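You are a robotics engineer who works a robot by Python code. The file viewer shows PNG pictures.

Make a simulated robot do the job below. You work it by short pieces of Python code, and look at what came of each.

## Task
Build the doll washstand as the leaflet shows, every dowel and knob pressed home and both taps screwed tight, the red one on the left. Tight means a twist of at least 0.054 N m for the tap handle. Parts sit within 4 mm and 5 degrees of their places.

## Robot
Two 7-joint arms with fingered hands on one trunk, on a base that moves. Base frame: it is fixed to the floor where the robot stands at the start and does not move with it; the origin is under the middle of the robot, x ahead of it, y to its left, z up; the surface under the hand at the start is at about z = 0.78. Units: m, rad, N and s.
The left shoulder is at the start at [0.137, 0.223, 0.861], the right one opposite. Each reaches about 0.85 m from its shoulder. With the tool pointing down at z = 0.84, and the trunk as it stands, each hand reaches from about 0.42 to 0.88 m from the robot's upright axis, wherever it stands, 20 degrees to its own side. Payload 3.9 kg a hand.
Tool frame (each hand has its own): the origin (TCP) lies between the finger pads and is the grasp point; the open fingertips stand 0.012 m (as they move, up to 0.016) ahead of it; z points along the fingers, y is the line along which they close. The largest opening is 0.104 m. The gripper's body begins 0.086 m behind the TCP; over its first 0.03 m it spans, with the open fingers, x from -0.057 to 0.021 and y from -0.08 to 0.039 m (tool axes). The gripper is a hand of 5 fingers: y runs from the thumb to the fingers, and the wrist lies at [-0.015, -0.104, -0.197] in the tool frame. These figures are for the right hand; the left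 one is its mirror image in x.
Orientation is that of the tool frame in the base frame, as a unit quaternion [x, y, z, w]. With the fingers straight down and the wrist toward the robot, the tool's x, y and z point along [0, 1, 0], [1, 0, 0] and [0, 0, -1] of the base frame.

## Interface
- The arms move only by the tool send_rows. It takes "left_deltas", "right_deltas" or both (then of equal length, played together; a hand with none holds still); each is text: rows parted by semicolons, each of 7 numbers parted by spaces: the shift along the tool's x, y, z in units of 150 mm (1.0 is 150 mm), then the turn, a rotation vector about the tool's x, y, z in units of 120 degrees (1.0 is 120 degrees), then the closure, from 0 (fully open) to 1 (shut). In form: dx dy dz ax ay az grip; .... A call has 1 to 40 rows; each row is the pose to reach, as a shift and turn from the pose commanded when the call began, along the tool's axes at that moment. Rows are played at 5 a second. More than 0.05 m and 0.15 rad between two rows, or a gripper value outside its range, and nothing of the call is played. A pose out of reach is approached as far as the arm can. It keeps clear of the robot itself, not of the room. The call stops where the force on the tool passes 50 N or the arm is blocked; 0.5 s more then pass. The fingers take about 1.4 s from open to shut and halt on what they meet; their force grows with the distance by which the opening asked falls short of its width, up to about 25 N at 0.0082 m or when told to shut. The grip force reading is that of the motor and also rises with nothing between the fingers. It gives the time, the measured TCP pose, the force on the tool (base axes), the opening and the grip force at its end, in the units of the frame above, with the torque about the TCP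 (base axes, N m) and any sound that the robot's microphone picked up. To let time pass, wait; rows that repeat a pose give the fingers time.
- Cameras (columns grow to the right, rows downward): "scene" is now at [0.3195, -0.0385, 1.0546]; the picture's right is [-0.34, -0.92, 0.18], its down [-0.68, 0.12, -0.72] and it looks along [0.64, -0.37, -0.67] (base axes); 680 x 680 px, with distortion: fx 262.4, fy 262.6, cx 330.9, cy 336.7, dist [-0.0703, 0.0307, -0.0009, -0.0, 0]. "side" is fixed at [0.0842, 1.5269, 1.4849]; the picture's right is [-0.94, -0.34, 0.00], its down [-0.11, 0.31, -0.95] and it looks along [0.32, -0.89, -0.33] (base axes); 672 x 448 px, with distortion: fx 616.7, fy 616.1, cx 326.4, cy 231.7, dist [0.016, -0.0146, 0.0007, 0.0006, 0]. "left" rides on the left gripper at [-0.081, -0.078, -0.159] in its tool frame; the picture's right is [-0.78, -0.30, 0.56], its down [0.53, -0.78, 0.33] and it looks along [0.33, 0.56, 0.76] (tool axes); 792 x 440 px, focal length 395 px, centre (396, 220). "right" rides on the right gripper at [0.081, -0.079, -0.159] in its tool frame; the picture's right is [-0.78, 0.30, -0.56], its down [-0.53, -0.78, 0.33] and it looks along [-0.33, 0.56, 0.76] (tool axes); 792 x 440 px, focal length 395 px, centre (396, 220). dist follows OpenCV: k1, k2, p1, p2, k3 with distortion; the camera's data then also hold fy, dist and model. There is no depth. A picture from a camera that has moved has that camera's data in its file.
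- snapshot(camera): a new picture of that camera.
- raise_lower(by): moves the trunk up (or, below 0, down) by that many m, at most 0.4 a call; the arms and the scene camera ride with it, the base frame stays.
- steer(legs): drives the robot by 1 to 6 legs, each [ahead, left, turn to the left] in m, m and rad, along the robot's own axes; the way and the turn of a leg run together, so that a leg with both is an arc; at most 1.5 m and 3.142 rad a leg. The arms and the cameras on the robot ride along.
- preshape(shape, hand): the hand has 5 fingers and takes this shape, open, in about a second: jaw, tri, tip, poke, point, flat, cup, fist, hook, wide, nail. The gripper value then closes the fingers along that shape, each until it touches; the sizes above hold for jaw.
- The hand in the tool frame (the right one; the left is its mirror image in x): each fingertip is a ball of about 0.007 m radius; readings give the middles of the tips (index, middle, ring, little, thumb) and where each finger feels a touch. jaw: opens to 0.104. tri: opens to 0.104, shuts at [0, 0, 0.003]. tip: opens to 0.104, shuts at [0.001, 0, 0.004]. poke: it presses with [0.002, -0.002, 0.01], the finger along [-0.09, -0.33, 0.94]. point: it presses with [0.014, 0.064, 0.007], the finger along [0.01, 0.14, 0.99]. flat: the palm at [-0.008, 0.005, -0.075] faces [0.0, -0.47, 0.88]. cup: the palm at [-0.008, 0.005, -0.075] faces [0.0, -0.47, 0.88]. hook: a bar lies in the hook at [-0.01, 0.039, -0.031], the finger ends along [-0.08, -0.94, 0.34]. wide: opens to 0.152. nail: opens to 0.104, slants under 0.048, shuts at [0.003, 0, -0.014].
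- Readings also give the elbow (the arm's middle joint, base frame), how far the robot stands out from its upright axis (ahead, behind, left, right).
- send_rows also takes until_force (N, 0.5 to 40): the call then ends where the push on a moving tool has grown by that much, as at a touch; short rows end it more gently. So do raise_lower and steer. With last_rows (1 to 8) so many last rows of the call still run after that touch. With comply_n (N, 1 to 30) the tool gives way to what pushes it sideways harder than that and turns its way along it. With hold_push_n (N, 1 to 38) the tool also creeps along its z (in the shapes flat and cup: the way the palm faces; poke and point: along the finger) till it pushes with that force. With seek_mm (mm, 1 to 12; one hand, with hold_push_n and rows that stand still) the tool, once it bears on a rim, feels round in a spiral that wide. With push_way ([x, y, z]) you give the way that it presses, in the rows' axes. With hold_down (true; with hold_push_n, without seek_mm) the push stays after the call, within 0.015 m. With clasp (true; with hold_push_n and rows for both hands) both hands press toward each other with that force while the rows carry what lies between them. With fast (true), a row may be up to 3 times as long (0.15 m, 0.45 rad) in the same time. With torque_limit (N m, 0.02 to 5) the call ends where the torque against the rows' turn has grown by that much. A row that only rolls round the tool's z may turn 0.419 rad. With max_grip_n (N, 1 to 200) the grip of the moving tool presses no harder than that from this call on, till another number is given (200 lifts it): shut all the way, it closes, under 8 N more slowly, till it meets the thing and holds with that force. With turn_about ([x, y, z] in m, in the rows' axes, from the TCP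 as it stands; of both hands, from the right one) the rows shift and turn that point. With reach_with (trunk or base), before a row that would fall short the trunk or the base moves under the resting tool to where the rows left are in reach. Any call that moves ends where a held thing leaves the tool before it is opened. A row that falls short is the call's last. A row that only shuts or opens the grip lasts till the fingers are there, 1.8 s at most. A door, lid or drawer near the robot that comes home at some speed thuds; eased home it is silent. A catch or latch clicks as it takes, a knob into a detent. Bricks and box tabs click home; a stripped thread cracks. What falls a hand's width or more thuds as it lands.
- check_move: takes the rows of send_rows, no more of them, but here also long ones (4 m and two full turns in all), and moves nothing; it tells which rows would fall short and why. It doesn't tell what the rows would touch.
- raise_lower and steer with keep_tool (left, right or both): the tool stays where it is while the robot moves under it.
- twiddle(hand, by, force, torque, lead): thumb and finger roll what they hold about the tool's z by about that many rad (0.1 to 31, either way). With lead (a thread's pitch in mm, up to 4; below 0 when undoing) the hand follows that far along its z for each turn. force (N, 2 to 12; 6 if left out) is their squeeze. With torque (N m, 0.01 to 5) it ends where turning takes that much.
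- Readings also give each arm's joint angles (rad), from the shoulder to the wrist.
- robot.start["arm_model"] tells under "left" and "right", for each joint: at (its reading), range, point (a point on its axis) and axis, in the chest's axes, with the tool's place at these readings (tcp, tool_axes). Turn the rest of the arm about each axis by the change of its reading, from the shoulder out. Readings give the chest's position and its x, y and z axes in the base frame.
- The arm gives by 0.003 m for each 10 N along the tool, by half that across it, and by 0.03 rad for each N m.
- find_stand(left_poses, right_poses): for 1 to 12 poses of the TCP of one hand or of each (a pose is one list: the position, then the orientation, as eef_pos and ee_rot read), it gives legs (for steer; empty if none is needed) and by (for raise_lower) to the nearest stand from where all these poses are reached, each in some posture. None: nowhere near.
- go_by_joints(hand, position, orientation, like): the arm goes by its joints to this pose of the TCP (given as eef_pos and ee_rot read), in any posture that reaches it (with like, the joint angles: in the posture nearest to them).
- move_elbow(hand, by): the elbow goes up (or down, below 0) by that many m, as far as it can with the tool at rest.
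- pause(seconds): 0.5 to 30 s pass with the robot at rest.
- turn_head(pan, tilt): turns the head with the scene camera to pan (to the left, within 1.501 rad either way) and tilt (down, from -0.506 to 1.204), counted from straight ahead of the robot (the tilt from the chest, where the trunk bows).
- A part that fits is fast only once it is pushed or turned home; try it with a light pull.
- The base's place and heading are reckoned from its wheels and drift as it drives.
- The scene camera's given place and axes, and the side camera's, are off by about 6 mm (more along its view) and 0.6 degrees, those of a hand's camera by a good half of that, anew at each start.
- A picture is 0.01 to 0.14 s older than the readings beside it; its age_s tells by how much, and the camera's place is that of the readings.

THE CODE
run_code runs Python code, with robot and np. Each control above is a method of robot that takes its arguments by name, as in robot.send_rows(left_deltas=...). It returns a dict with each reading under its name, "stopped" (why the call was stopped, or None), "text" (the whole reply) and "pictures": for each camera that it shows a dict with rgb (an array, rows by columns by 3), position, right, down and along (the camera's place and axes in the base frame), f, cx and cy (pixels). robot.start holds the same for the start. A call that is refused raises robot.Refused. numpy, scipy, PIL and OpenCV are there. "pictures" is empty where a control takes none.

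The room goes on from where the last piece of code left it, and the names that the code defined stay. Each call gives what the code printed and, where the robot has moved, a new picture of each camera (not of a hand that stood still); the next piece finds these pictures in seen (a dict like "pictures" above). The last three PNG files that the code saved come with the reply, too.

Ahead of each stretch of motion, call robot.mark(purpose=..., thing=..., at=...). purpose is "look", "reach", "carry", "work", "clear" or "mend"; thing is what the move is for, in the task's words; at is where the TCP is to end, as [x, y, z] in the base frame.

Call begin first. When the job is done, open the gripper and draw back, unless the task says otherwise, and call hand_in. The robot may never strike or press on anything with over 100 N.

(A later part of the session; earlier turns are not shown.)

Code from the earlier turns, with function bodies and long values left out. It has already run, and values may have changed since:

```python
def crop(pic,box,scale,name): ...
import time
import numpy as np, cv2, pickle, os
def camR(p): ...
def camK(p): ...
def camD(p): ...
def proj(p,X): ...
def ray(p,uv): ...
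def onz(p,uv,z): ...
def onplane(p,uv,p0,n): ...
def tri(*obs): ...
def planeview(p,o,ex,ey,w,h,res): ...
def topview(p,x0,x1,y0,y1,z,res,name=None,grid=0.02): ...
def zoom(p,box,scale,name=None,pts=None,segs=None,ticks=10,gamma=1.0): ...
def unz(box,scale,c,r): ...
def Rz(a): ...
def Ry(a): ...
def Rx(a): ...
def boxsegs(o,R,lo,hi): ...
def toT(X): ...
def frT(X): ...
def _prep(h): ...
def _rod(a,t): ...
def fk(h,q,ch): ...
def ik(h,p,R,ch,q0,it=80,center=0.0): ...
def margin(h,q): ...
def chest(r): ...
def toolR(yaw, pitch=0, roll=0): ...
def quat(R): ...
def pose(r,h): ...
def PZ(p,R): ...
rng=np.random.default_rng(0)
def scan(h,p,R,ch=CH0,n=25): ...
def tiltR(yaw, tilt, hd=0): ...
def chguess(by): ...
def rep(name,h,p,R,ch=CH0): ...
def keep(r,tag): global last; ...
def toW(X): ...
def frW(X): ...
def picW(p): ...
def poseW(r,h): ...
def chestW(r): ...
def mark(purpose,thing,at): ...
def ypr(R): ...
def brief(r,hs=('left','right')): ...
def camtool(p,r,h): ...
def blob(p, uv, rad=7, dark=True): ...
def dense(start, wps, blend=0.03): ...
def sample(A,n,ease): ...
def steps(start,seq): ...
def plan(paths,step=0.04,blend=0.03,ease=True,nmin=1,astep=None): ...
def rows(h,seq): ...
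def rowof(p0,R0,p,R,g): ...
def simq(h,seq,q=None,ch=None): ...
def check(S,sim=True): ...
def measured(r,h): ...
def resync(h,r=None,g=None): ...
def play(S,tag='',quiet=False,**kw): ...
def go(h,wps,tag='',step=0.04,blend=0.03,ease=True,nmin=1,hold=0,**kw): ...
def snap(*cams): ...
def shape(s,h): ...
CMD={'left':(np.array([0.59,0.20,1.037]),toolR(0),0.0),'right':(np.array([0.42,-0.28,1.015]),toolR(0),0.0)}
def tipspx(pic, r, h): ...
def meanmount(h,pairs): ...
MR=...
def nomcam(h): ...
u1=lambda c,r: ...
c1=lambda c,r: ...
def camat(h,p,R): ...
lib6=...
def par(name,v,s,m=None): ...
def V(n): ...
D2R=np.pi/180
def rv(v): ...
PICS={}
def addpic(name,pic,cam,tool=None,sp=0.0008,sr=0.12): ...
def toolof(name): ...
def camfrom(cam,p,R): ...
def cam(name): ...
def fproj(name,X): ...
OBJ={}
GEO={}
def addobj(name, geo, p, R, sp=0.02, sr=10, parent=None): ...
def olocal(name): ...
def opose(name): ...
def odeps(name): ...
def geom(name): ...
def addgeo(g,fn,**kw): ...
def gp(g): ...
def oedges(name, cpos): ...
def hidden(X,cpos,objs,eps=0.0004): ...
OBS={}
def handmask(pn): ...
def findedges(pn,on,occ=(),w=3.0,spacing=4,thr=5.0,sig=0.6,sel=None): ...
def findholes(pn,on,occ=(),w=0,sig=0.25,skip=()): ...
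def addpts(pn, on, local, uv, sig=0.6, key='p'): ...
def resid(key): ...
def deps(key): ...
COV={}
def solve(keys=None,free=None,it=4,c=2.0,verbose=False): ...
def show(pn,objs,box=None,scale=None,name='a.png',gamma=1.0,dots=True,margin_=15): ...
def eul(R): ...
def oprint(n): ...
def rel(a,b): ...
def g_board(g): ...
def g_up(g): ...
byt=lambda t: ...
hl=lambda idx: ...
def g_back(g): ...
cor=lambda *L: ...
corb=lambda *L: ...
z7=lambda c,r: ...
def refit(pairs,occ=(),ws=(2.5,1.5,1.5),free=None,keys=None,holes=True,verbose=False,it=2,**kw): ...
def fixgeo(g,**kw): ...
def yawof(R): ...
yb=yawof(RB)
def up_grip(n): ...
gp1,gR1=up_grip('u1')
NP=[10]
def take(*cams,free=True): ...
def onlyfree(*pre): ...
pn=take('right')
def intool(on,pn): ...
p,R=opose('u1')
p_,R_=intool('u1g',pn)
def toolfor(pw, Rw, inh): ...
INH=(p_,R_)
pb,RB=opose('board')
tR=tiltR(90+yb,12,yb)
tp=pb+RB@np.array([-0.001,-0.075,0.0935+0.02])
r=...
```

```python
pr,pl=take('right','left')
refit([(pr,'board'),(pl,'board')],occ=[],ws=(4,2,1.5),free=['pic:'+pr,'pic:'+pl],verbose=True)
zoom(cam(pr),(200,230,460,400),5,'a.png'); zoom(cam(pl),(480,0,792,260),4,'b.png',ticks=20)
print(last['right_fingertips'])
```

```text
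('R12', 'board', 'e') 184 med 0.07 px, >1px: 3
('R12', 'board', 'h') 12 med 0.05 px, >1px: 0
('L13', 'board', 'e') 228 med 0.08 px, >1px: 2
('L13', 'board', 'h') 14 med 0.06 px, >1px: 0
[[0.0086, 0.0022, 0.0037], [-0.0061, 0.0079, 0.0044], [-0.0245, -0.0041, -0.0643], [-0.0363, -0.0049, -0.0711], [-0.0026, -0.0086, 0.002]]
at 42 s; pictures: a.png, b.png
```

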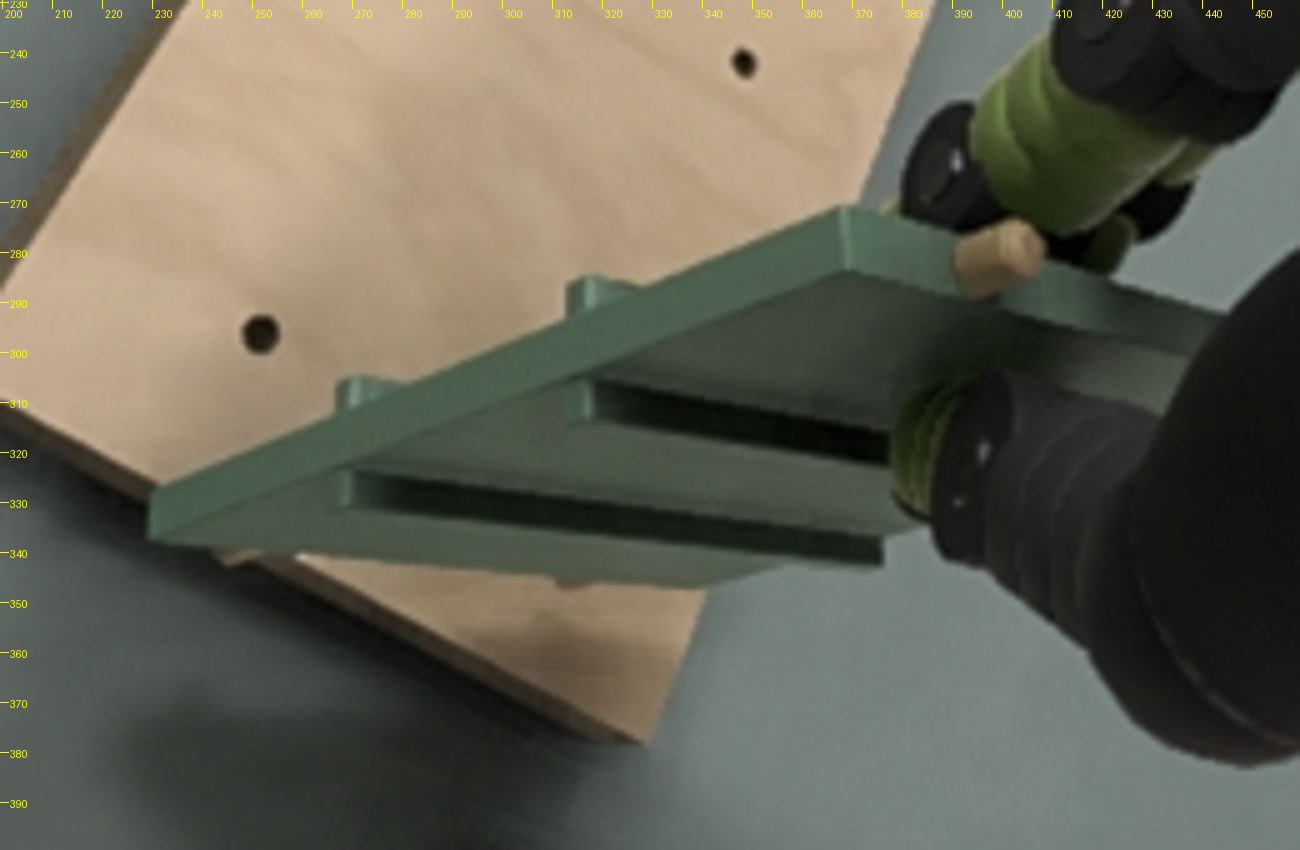

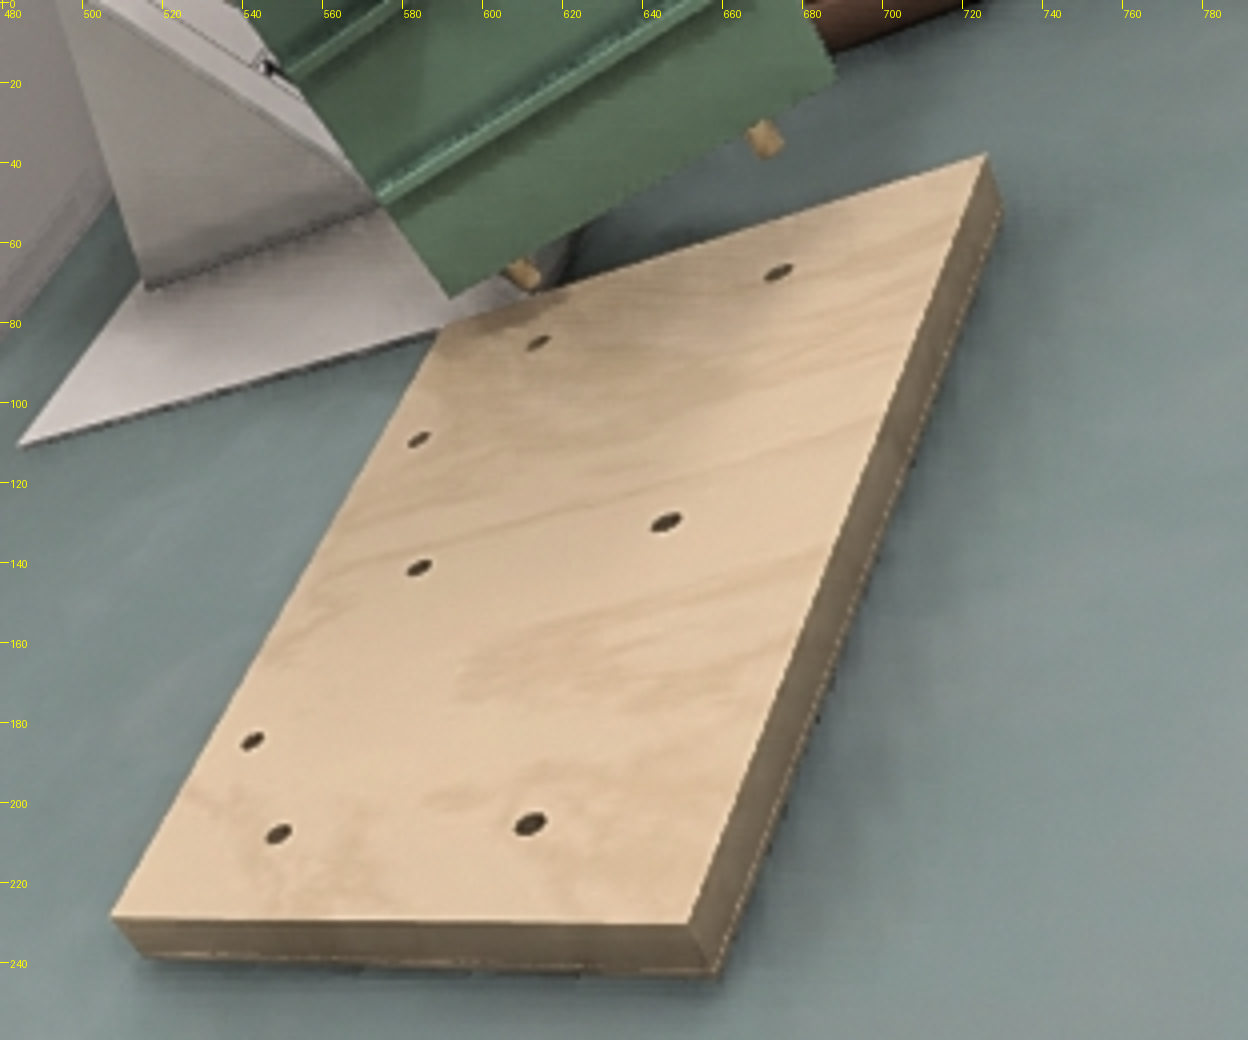

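```python
za=lambda c,r: unz((200,230),5,c,r); zb=lambda c,r: unz((480,0),4,c,r)
tp,tR=toolof(pr)
addobj('h','up',tp+[0,-0.005,-0.093],Rz(22),0.03,20)
addpts(pr,'h',cor((-1,1,1),(-1,-1,1),(-1,1,0),(-1,-1,0),(1,-1,0)),[za(842,204),za(846,270),za(150,492),za(147,541),za(705,588)],1.0)
addpts(pl,'h',cor((1,1,0),(-1,1,0)),[zb(450,300),zb(838,73)],1.0)
solve([(pr,'h','p'),(pl,'h','p')],['obj:h'],it=8,c=10,verbose=True)
refit([(pr,'h'),(pl,'h')],occ=['h'],ws=(2.5,1.5,1.5),free=['obj:h'],verbose=True)
refit([(pr,'h'),(pl,'h'),(pr,'board'),(pl,'board')],occ=['h'],ws=(1.5,),free=['obj:h','pic:'+pr,'pic:'+pl],verbose=True)
def relb(on,b='board'):
    p,R=rel(on,b); print(on,'in',b,np.round(p*1000,2),'rpy',eul(R),'sd',np.round(COV['obj:'+on][:3]*1000,2),np.round(COV['obj:'+on][3:]/D2R,2)); return p,R
relb('h'); INH=intool('h',pr); print(INH[0],eul(tiltR(90,12).T.T@INH[1]))
show(pr,['h'],name='a.png'); show(pl,['h','board'],box=(520,0,740,120),name='b.png')
print(np.abs(PICS[pr]['rgb'][250:350,220:400].astype(int)-seen['right']['rgb'][250:350,220:400]).mean())
```

```text
('R12', 'h', 'p') 10 med 0.49 px, >1px: 1
('L13', 'h', 'p') 4 med 0.37 px, >1px: 0
('R12', 'h', 'p') 10 med 0.47 px, >1px: 1
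('L13', 'h', 'p') 4 med 0.21 px, >1px: 1
('R12', 'h', 'e') 114 med 0.42 px, >1px: 15
('L13', 'h', 'e') 100 med 0.45 px, >1px: 3
('R12', 'h', 'p') 10 med 0.47 px, >1px: 1
('L13', 'h', 'p') 4 med 0.22 px, >1px: 1
('R12', 'h', 'e') 115 med 0.42 px, >1px: 14
('L13', 'h', 'e') 102 med 0.44 px, >1px: 3
('R12', 'board', 'e') 179 med 0.08 px, >1px: 0
('R12', 'board', 'h') 12 med 0.04 px, >1px: 0
('L13', 'board', 'e') 227 med 0.08 px, >1px: 2
('L13', 'board', 'h') 14 med 0.05 px, >1px: 0
('R12', 'h', 'p') 10 med 0.46 px, >1px: 1
('L13', 'h', 'p') 4 med 0.24 px, >1px: 1
('R12', 'h', 'e') 115 med 0.44 px, >1px: 14
('L13', 'h', 'e') 101 med 0.44 px, >1px: 3
h in board [  2.32 -94.73  21.36] rpy [-10.6    3.82  20.5 ] sd [0.12 0.14 0.14] [0.11 0.1  0.12]
[ 0.0151 -0.0193  0.0908] [-10.53   3.96  20.81]
a.png box (213, 254, 488, 362) scale 4.727
b.png box (520, 0, 740, 120) scale 5.909
1.4616481481481483
at 42 s; pictures: a.png, b.png
```

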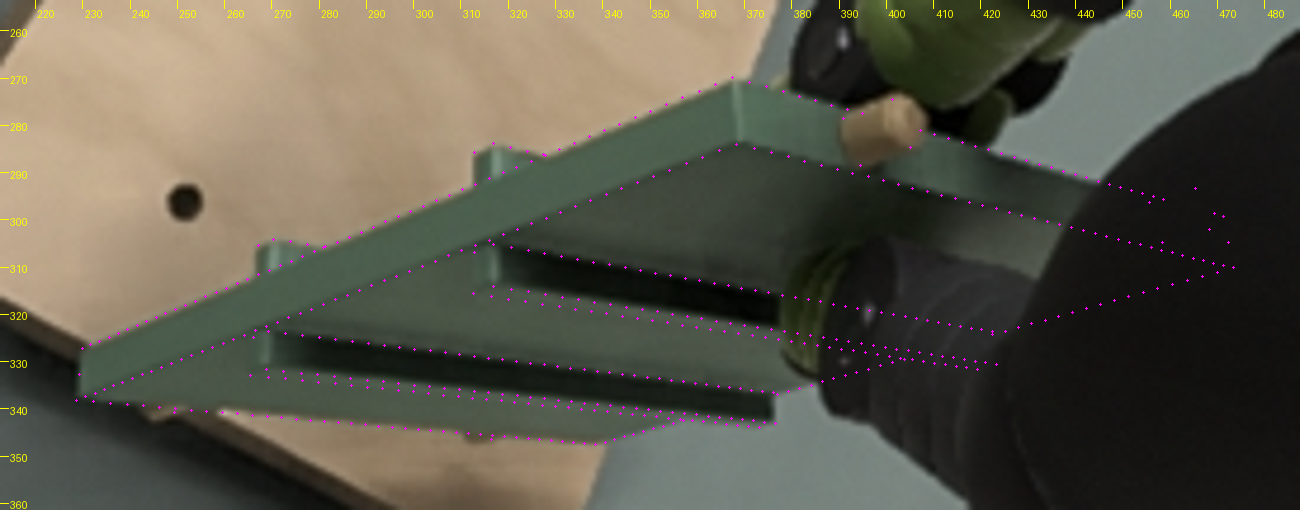

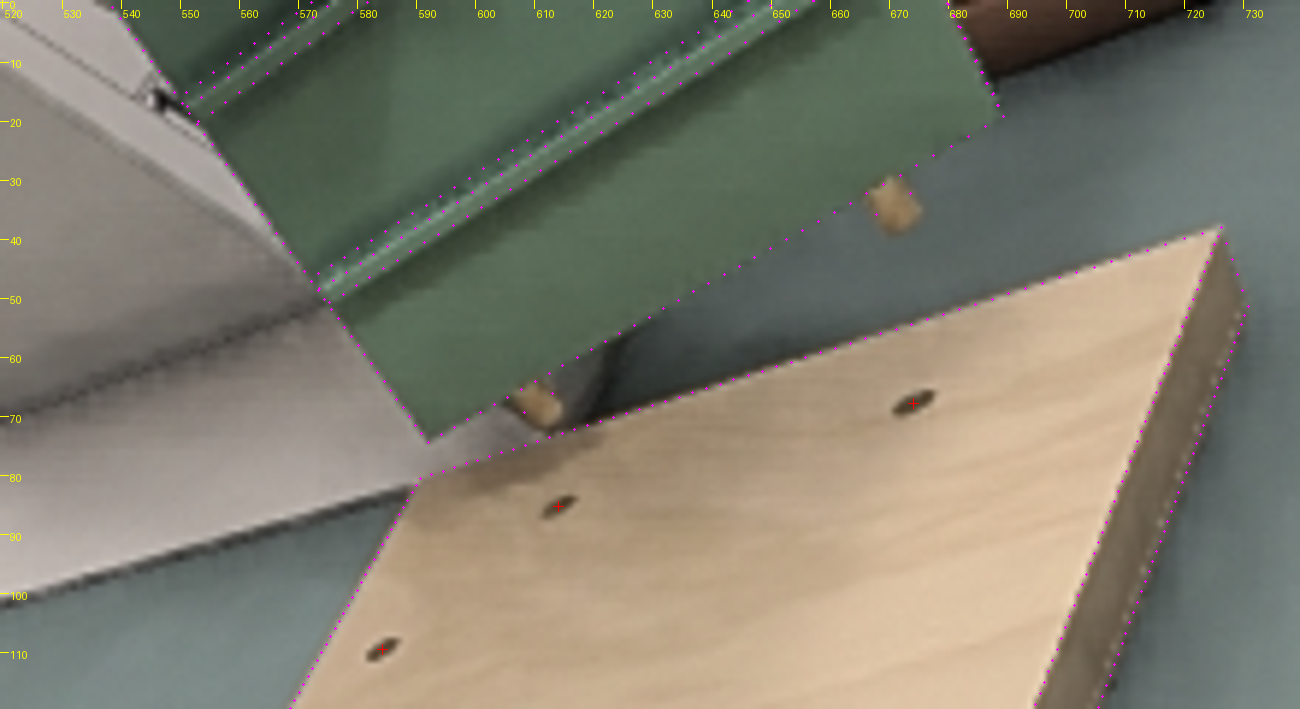

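```python
def target(local,Rl=np.eye(3),b='board'):
    p,R=opose(b); return p+R@np.array(local,float),R@Rl
def corr(h,on,pw,Rw):
    # commanded tool pose that carries the part from where it is seen to (pw,Rw)
    p,R=opose(on); dR=Rw@R.T; cp,cR,_=CMD[h]; return pw+dR@(cp-p),dR@cR
tp,tR=corr('right','h',*target([0,-0.078,0.013])); print(tp,ypr(tR))
S=plan({'right':[(tp,tR,None)]},step=0.015)
if check(S):
    mark('carry','first upright',tp); play(S,'u1_align')
def track(on,h,pics,inh,occ=(),refs=('board',),ws=(4,2.5,1.5,1.5),verbose=False,sp=0.004,sr=3):
    # new pictures: place them by the references, then fit the held part, starting from its last pose in the tool
    oc=list(occ)+[on]; own=[p for p in pics if PICS[p]['cam']==h][0]
    tp,tR=toolof(own); geo=OBJ[on]['geo']
    for k in [k for k in OBS if k[1]==on]: del OBS[k]
    addobj(on,geo,tp+tR@inh[0],tR@inh[1],sp,sr)
    refit([(p,r_) for p in pics for r_ in refs],occ=oc,ws=(4,2,1.5),free=['pic:'+p for p in pics])
    tp,tR=toolof(own); addobj(on,geo,tp+tR@inh[0],tR@inh[1],sp,sr)
    refit([(p,on) for p in pics],occ=oc,ws=ws,free=['obj:'+on])
    refit([(p,o) for p in pics for o in list(refs)+[on]],occ=oc,ws=(1.5,),free=['obj:'+on]+['pic:'+p for p in pics],verbose=verbose)
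    for p in pics:
        if (p,on,'e') in OBS:
            r=np.abs(resid((p,on,'e'))*OBS[(p,on,'e')]['sig'])
            if len(r): print(p,len(r),'med %.2f'%np.median(r),'>1: %d'%(r>1).sum(),end='; ')
    print(); relb(on); return intool(on,own)
# edges are placed in linear light, which removes the pull toward the dark side
_add=addpic
def addpic(name,pic,cam,tool=None,**kw):
    _add(name,pic,cam,tool,**kw); lin=(pic['rgb'].astype(np.float32)/255)**2.2
    PICS[name]['lin']=cv2.GaussianBlur(lin,(0,0),0.5); return name
src=lib6[lib6.index('def findedges'):lib6.index('def findholes')].replace("pr=pr+cv2.remap(d['f32'],q[...,0],q[...,1],cv2.INTER_LINEAR)/3","pr=pr+cv2.remap(d.get('lin',d['f32']),q[...,0],q[...,1],cv2.INTER_LINEAR)/3\n    if 'lin' in d: pr=pr*(255/2.2*np.maximum(pr.mean((1,2),keepdims=True),0.004)**(1/2.2-1))")
exec(src)
pr,pl=take('right','left')
INH=track('h','right',[pr,pl],INH)
show(pr,['h'],name='a.png'); show(pl,['h','board'],box=(520,0,740,120),name='b.png')
```

```text
[ 0.6126 -0.0855  0.9003] (np.float64(71.55799773889665), array([ 0.2548,  0.1166, -0.9599]))
right 10 rows; sim err 0.0001 margin 0.81 elbow zmin 1.03 q end [ 1.62  0.67 -1.36  1.49  1.71 -0.86 -0.57] elb [ 0.32 -0.41  1.03]
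every row is in reach
t=44.1 stopped=None
  right [ 0.6127 -0.0861  0.8999] yaw 71.59 z [ 0.2557  0.1168 -0.9597] F [0.6 0.3 0.1] M [ 0.04  0.01 -0.01] open 0.0001 gf 24.9 
     q [1.627, 0.681, -1.377, 1.503, 1.71, -0.855, -0.564] elb [ 0.318 -0.415  1.038]
  | right_touch: [[0.0082, 0.0, 0.0037], [-0.0069, 0.0024, 0.003], -, -, [0.0003, -0.0054, 0.0028]]
  | right joints allow a turn about the tool's z of: [3.316, -2.269]
  meas-cmd right [ 0.1 -0.7 -0.4] [ 0.01 -0.06  0.02]
R14 37 med 0.46 >1: 8; L15 57 med 0.53 >1: 11; 
h in board [  0.78 -79.52  12.92] rpy [-0.31 -1.17 -0.04] sd [0.33 0.19 0.17] [0.17 0.21 0.22]
a.png box (215, 253, 488, 363) scale 4.762
b.png box (520, 0, 740, 120) scale 5.909
at 44 s; pictures: scene, right, side, a.png, b.png
```

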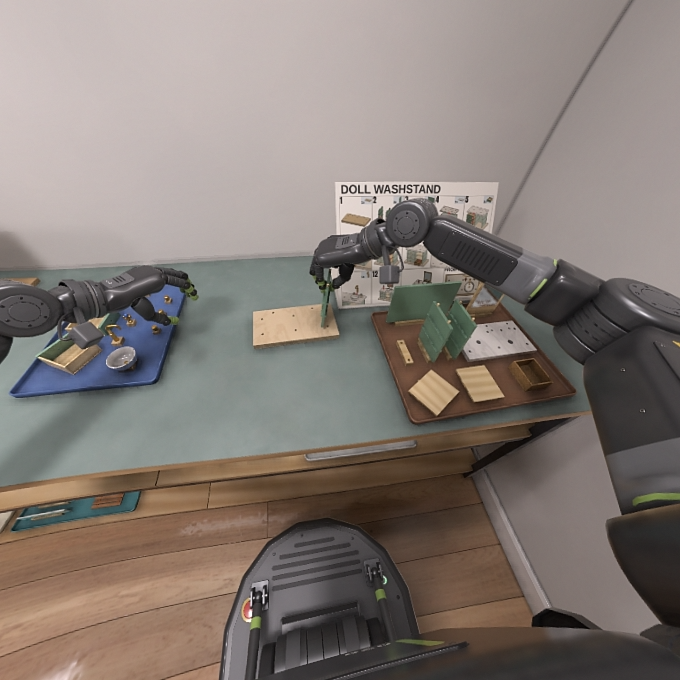

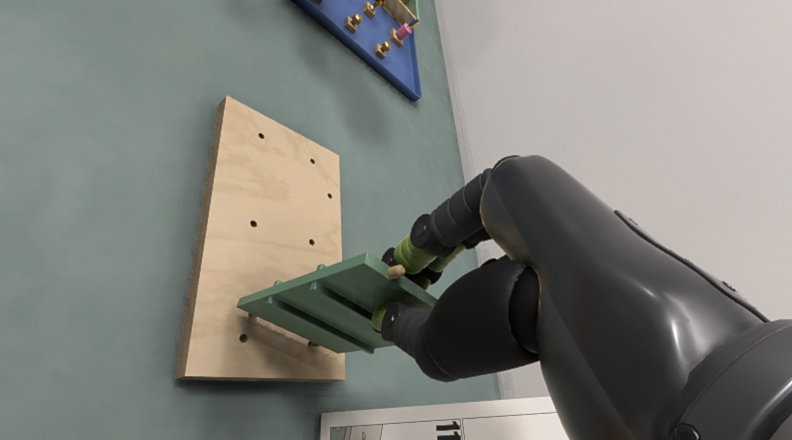

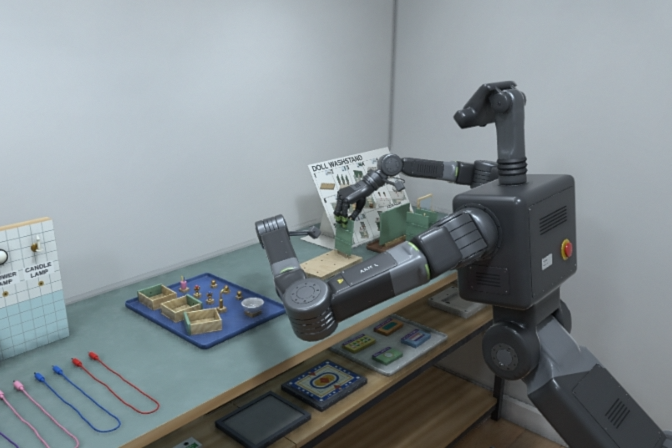

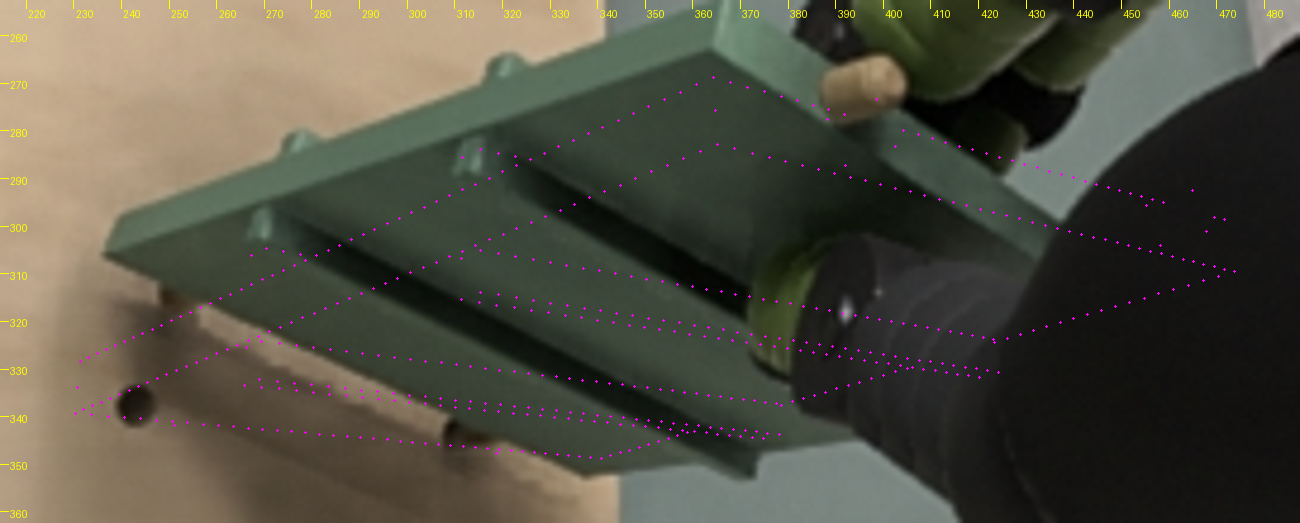

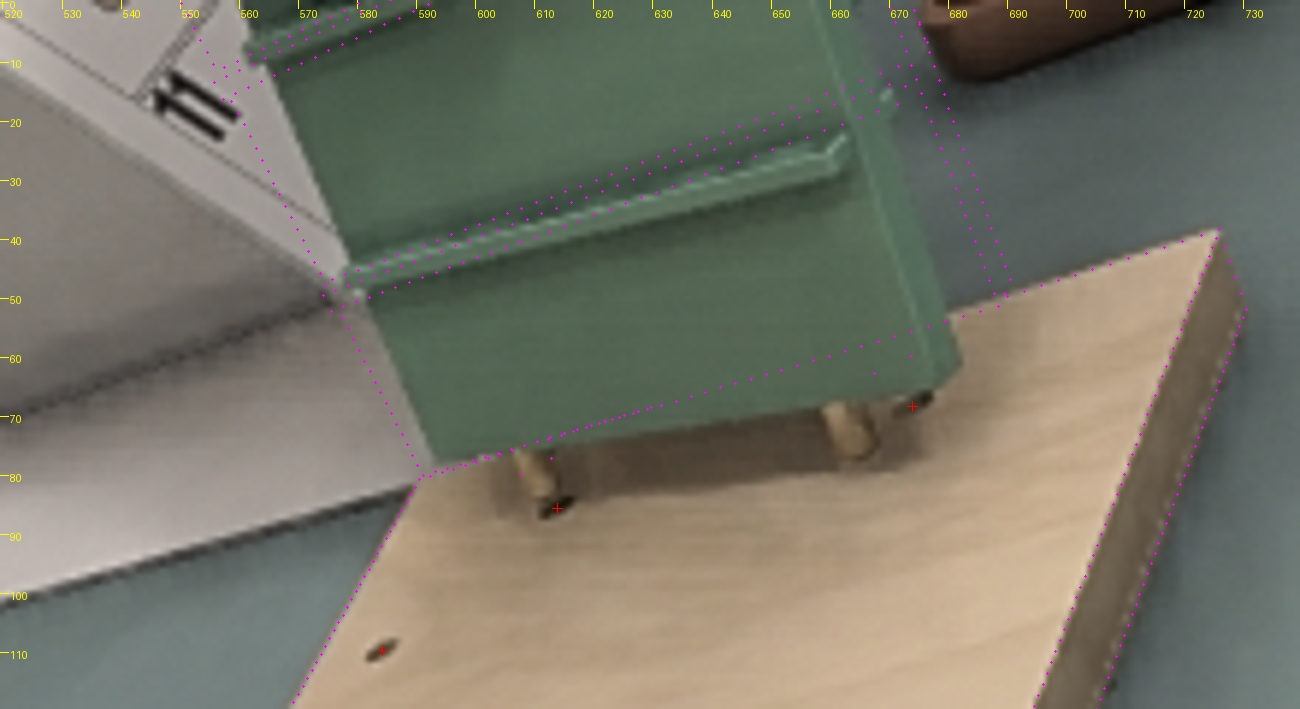

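```python
za=lambda c,r: unz((215,253),4.762,c,r); zb=lambda c,r: unz((520,0),5.909,c,r)
for k in [k for k in OBS if k[1]=='h']: del OBS[k]
addobj('h','up',*target([0,-0.07,0.01],Rz(-12)),0.03,20)
addpts(pr,'h',cor((-1,-1,1),(-1,1,0),(-1,-1,0),(1,-1,0)),[za(714,47),za(120,214),za(102,255),za(585,479)],1.0)
addpts(pl,'h',cor((1,1,0),(-1,1,0),(-1,-1,0)),[zb(433,463),zb(932,391),zb(964,360)],1.0)
solve([(pr,'h','p'),(pl,'h','p')],['obj:h'],it=8,c=10,verbose=True)
refit([(pr,'h'),(pl,'h')],occ=['h'],ws=(2.5,1.5,1.5),free=['obj:h'],verbose=True)
p,R=relb('h'); INH=intool('h',pr); print(INH[0],eul(tiltR(90,12)@INH[1]))
for s in (-1,1):
    for dl in (0.006,0.008): print(s,dl,(p+R@np.array([s*0.025,0,-dl]))*1000)
print(last['right_fingertips'])
show(pr,['h'],name='a.png'); show(pl,['h','board'],box=(570,30,700,100),name='b.png')
```

```text
('R14', 'h', 'p') 8 med 0.20 px, >1px: 0
('L15', 'h', 'p') 6 med 0.13 px, >1px: 0
('R14', 'h', 'p') 8 med 0.36 px, >1px: 0
('L15', 'h', 'p') 6 med 0.29 px, >1px: 1
('R14', 'h', 'e') 141 med 0.33 px, >1px: 3
('L15', 'h', 'e') 112 med 0.32 px, >1px: 6
('R14', 'h', 'p') 8 med 0.37 px, >1px: 0
('L15', 'h', 'p') 6 med 0.30 px, >1px: 1
('R14', 'h', 'e') 142 med 0.32 px, >1px: 3
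('L15', 'h', 'e') 112 med 0.32 px, >1px: 6
h in board [  0.95 -71.84  12.77] rpy [  5.17  -0.13 -15.74] sd [0.08 0.05 0.06] [0.06 0.07 0.08]
[ 0.0165 -0.0123  0.0922] [-6.18  0.73  5.05]
-1 0.006 [-22.9531 -64.5437   6.7383]
-1 0.008 [-22.8997 -64.3716   4.7464]
1 0.006 [ 25.1714 -78.1092   6.8549]
1 0.008 [ 25.2247 -77.9371   4.8631]
[[0.0089, 0.0038, 0.0046], [-0.0083, 0.0058, 0.0028], [-0.0245, -0.0041, -0.0643], [-0.0363, -0.0049, -0.0711], [-0.0006, -0.0103, 0.0021]]
a.png box (220, 235, 488, 369) scale 4.851
b.png box (570, 30, 700, 100) scale 10.000
at 44 s; pictures: a.png, b.png
```

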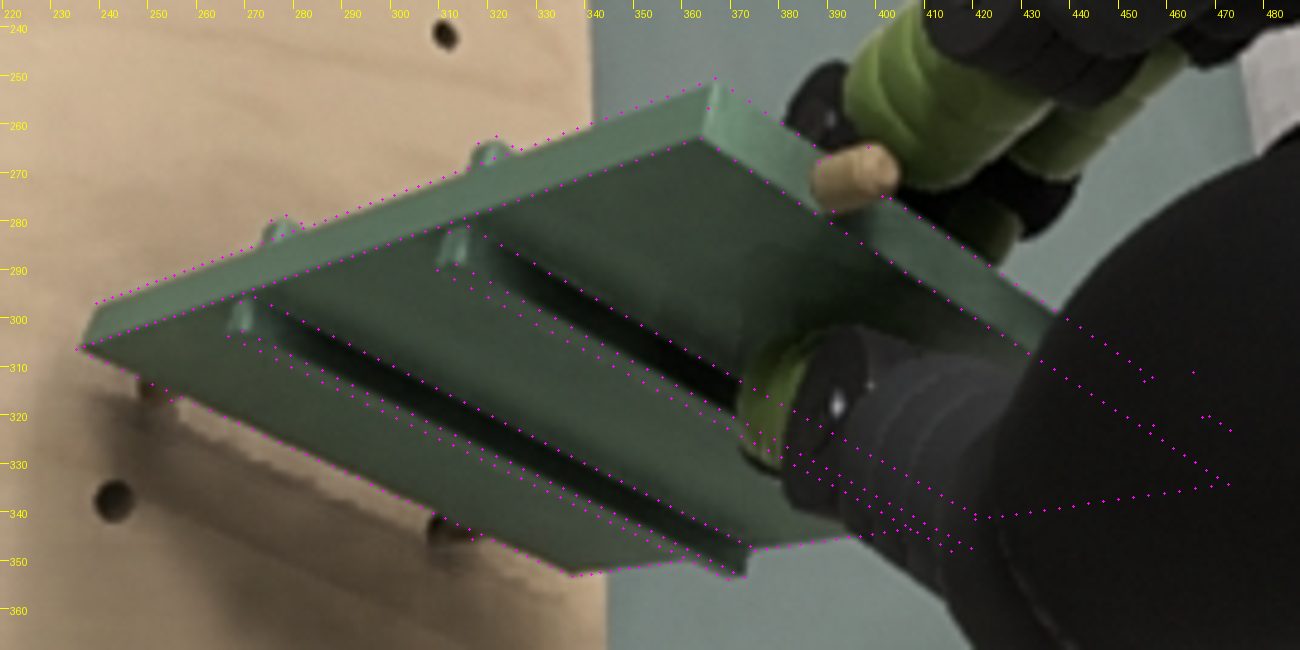

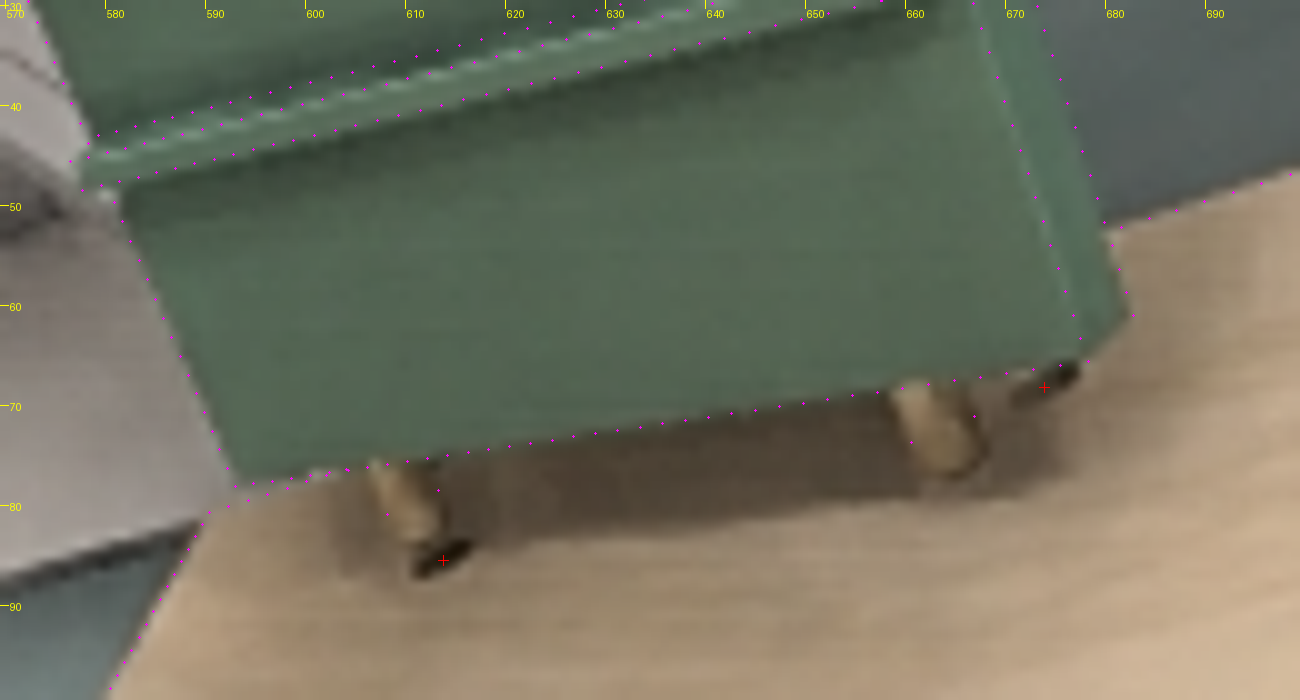

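```python
fixgeo('up',dl=10); fixgeo('back',dl=10)
def g_up(g):
    w,t,h=g['w']/2,g['t']/2,g['h']; r=t+g['r']
    B=[((-w,-t,0),(w,t,h))]
    for z in (g['z1'],g['z2']):
        B+=[((-g['rl'],t,z-g['rt']),(g['rl'],r,z)),((-g['rl'],-r,z-g['rt']),(g['rl'],-t,z))]
    C=[((s*g['a'],0,h),(s*g['a'],0,h+0.006),g['rd']) for s in (-1,1)]+[((s*g['a'],0,0),(s*g['a'],0,-0.008),g['rd']) for s in (-1,1)]
    return dict(boxes=B,cyls=C)
GEO['up']=g_up
def score(pn,on,occ):
    # mean edge strength along the visible model edges
    d=PICS[pn]
    if 'gm' not in d:
        f=cv2.GaussianBlur(d['rgb'].astype(np.float32),(0,0),1.2); d['gx']=cv2.Sobel(f,cv2.CV_32F,1,0)/8; d['gy']=cv2.Sobel(f,cv2.CV_32F,0,1)/8; d['gm']=1
    cpos=camfrom(d['cam'],*toolof(pn))[0]; E=oedges(on,cpos); Ls=np.linalg.norm(E[:,1]-E[:,0],axis=1); n=np.maximum(1,(Ls/0.005).astype(int))
    ei=np.repeat(np.arange(len(E)),n); tt=np.concatenate([(np.arange(k)+.5)/k for k in n])[:,None]; X=E[ei,0]*(1-tt)+E[ei,1]*tt
    x=fproj(pn,X); tg=fproj(pn,X+(E[ei,1]-E[ei,0])*0.01)-x; tg/=np.linalg.norm(tg,axis=1,keepdims=True)+1e-12
    Hh,Ww=d['rgb'].shape[:2]; ok=(x[:,0]>2)&(x[:,0]<Ww-3)&(x[:,1]>2)&(x[:,1]<Hh-3)&~hidden(X,cpos,occ)
    if ok.sum()<3: return 0
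    x=x[ok];tg=tg[ok]; xi=np.round(x).astype(int); 
    g=np.linalg.norm(-tg[:,1:]*d['gx'][xi[:,1],xi[:,0]]+tg[:,:1]*d['gy'][xi[:,1],xi[:,0]],axis=1)*~handmask(pn)[xi[:,1],xi[:,0]]
    return float((np.minimum(g,14)*(Ls[ei]/n[ei])[ok]).sum()*200)
def search(on,pics,occ,pivot,sp=0.001,sr=(5,2,8),n=500,rounds=4):
    # coarse search of the part's pose, turning it about a point (the grip)
    o=OBJ[on]; p0,R0=opose(on); V('obj:'+on)[:]=0; best=[]; mu=np.zeros(6); sd=np.r_[np.broadcast_to(sp,3),np.broadcast_to(sr,3)*D2R]
    def setp(v): dR=rv(v[3:]); o['p']=pivot+dR@(p0-pivot)+v[:3]; o['R']=dR@R0
    for k in range(rounds):
        cs=[mu]+[mu+sd*rng.normal(size=6) for _ in range(n)] if k==0 else [best[j%8][1]+sd*rng.normal(size=6) for j in range(n//3)]
        for v in cs: setp(v); best.append((sum(score(p,on,occ) for p in pics),v))
        best.sort(key=lambda t:-t[0]); sd=sd*0.4
    setp(best[0][1]); return best[0][0]
def track(on,h,pics,inh,occ=(),refs=('board',),ws=(3,2,1.5),verbose=False,sp=0.004,sr=3,find=None,b='board'):
    oc=list(occ)+[on]; own=[p for p in pics if PICS[p]['cam']==h][0]; geo=OBJ[on]['geo']
    for k in [k for k in OBS if k[1]==on]: del OBS[k]
    tp,tR=toolof(own); addobj(on,geo,tp+tR@inh[0],tR@inh[1],sp,sr)
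    if refs: refit([(p,r_) for p in pics for r_ in refs],occ=oc,ws=(4,2,1.5),free=['pic:'+p for p in pics])
    tp,tR=toolof(own); addobj(on,geo,tp+tR@inh[0],tR@inh[1],sp,sr)
    if find is not None: search(on,pics,oc,tp,**find)
    refit([(p,on) for p in pics],occ=oc,ws=ws,free=['obj:'+on])
    refit([(p,o) for p in pics for o in list(refs)+[on]],occ=oc,ws=(1.5,),free=['obj:'+on]+['pic:'+p for p in pics],verbose=verbose)
    for p in pics:
        if (p,on,'e') in OBS:
            r=np.abs(resid((p,on,'e'))*OBS[(p,on,'e')]['sig'])
            if len(r): print(p,len(r),'med %.2f'%np.median(r),'>1: %d'%(r>1).sum(),end='; ')
    print(); relb(on,b); return intool(on,own)
r=keep(robot.pause(seconds=1.0),'pause'); brief(r,['right']); print(r['right_fingertips'])
pr,pl=take('right','left'); t0=time.time()
INH=track('h','right',[pr,pl],INH,find={}); print(time.time()-t0)
show(pr,['h'],name='a.png')
```

```text
t=45.1 stopped=None
  right [ 0.6127 -0.0861  0.8999] yaw 71.74 z [ 0.2554  0.1171 -0.9597] F [ 0.1  0.5 -0.6] M [0.02 0.01 0.01] open 0.0001 gf 24.5 
     q [1.627, 0.681, -1.377, 1.503, 1.71, -0.855, -0.565] elb [ 0.318 -0.415  1.038]
  | left_mean force: [0.09, -0.27, -0.3]
  | right_mean force: [0.0, -0.06, -0.34]
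  | right_touch: [[0.0082, 0.0021, 0.0051], [-0.0073, 0.0001, 0.0027], -, -, [0.0023, -0.0045, 0.0034]]
[[0.0083, 0.0055, 0.0049], [-0.0085, 0.005, 0.0034], [-0.0245, -0.0041, -0.0643], [-0.0363, -0.0049, -0.0711], [0.002, -0.0106, 0.0033]]
R16 177 med 0.19 >1: 4; L17 108 med 0.18 >1: 0; 
h in board [  2.46 -69.53  12.48] rpy [  6.84  -0.02 -27.44] sd [0.11 0.11 0.14] [0.09 0.1  0.08]
8.36486268043518
a.png box (227, 221, 485, 377) scale 5.039
at 45 s; pictures: scene, side, a.png
```

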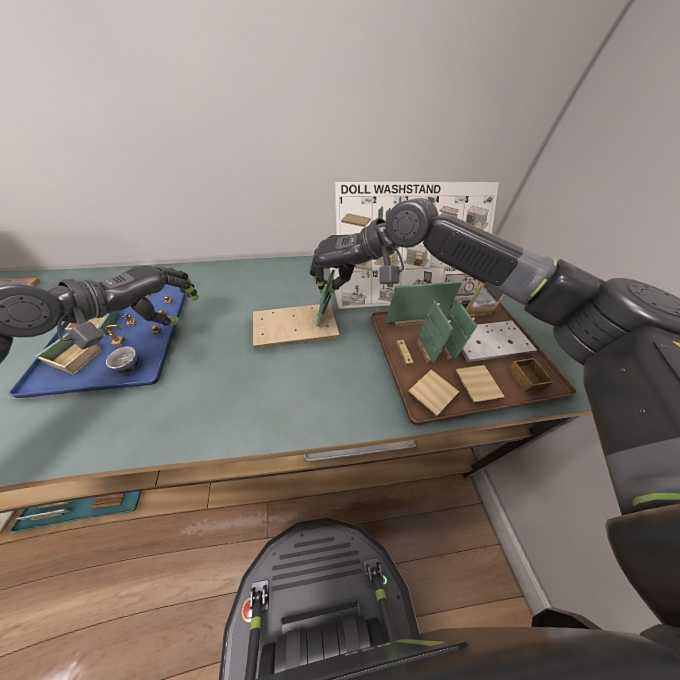

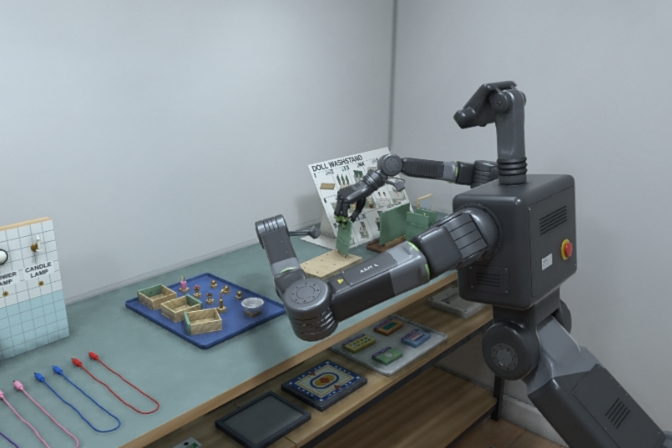

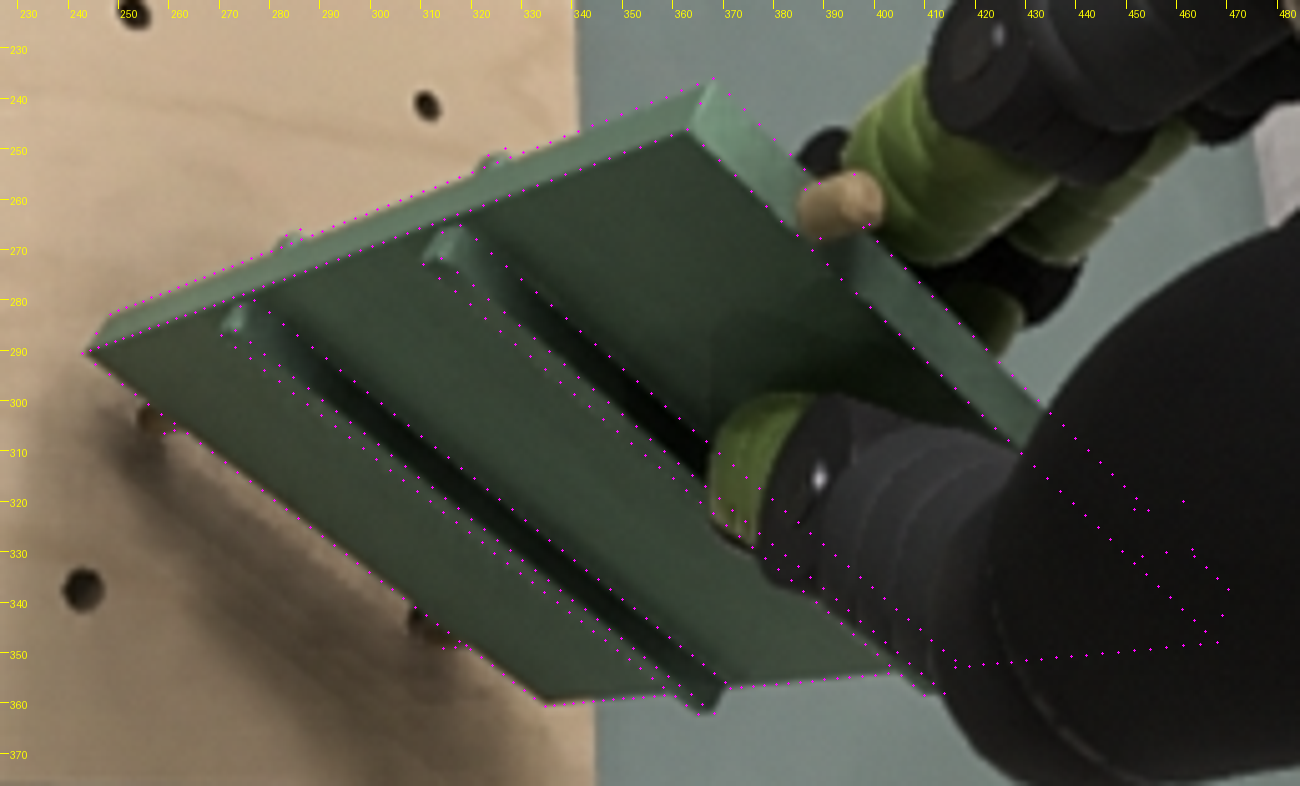

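```python
def inhand(inh,nom): return eul(nom@inh[1])
print(inhand(INH,tiltR(90,12)))
tp,tR=corr('right','h',*target([0,-0.078,0.016])); print(tp,ypr(tR))
mark('mend','first upright',tp)
r=go('right',[(tp,tR,None)],'u1_align2',step=0.025,max_grip_n=10)
print(r['right_fingertips'])
pr,pl=take('right','left'); INH=track('h','right',[pr,pl],INH,find=dict(sr=(6,3,12),n=700)); print(inhand(INH,tiltR(90,12)))
r=keep(robot.pause(seconds=0.6),'pause'); brief(r,['right']); print(r['right_fingertips'])
pr,pl=take('right','left'); INH=track('h','right',[pr,pl],INH,find={}); print(inhand(INH,tiltR(90,12)))
show(pr,['h'],name='a.png')
```

```text
[-4.36 -1.48 -6.46]
[ 0.6135 -0.0841  0.9041] (np.float64(98.88236939457542), array([ 0.1769,  0.105 , -0.9786]))
t=47.0 stopped=None
  right [ 0.6125 -0.0837  0.9039] yaw 99.06 z [ 0.1725  0.1018 -0.9797] F [ 0.6 -0.4  0. ] M [-0.    0.01 -0.01] open 0.0001 gf 10.1 
     q [1.637, 0.48, -1.276, 1.117, 1.969, -1.295, -1.206] elb [ 0.35  -0.36   1.039]
  | right_touch: [[0.008, -0.0019, 0.0034], [-0.0096, 0.0004, 0.0031], -, -, [0.0022, -0.0071, 0.0034]]
  | right joints allow a turn about the tool's z of: [4.189, -0.873]
  meas-cmd right [-1.   0.4 -0.2] [-0.22  0.24  0.2 ]
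[[0.0083, 0.0022, 0.0042], [-0.0085, 0.006, 0.0035], [-0.0245, -0.0041, -0.0643], [-0.0363, -0.0049, -0.0711], [0.0007, -0.0131, 0.0039]]
R18 165 med 0.42 >1: 9; L19 98 med 0.21 >1: 0; 
h in board [ -6.29 -75.95  15.29] rpy [ 2.61  2.62 14.73] sd [0.1  0.09 0.11] [0.09 0.09 0.1 ]
[-1.87  2.07  7.93]
t=47.6 stopped=None
  right [ 0.6126 -0.084   0.9038] yaw 98.83 z [ 0.1708  0.101  -0.9801] F [0.8 0.2 0.3] M [ 0.01 -0.03  0.  ] open 0.0001 gf 10.1 
     q [1.637, 0.482, -1.276, 1.117, 1.967, -1.293, -1.203] elb [ 0.35  -0.36   1.039]
  | left_mean force: [0.26, 0.23, 0.12]
  | right_mean force: [-0.34, 0.06, -0.8]
  | right_touch: [[0.0077, -0.0018, 0.0039], [-0.0097, 0.0017, 0.0029], -, -, [0.0021, -0.007, 0.0024]]
[[0.0098, 0.0025, 0.005], [-0.0085, 0.006, 0.0035], [-0.0245, -0.0041, -0.0643], [-0.0363, -0.0049, -0.0711], [0.0009, -0.013, 0.0031]]
R20 166 med 0.44 >1: 5; L21 88 med 0.21 >1: 3; 
h in board [ -6.49 -77.63  15.16] rpy [ 1.83  3.14 17.26] sd [0.11 0.09 0.13] [0.1 0.1 0.1]
[-2.64  2.75 10.55]
a.png box (212, 247, 482, 358) scale 4.815
at 48 s; pictures: scene, right, side, a.png
```

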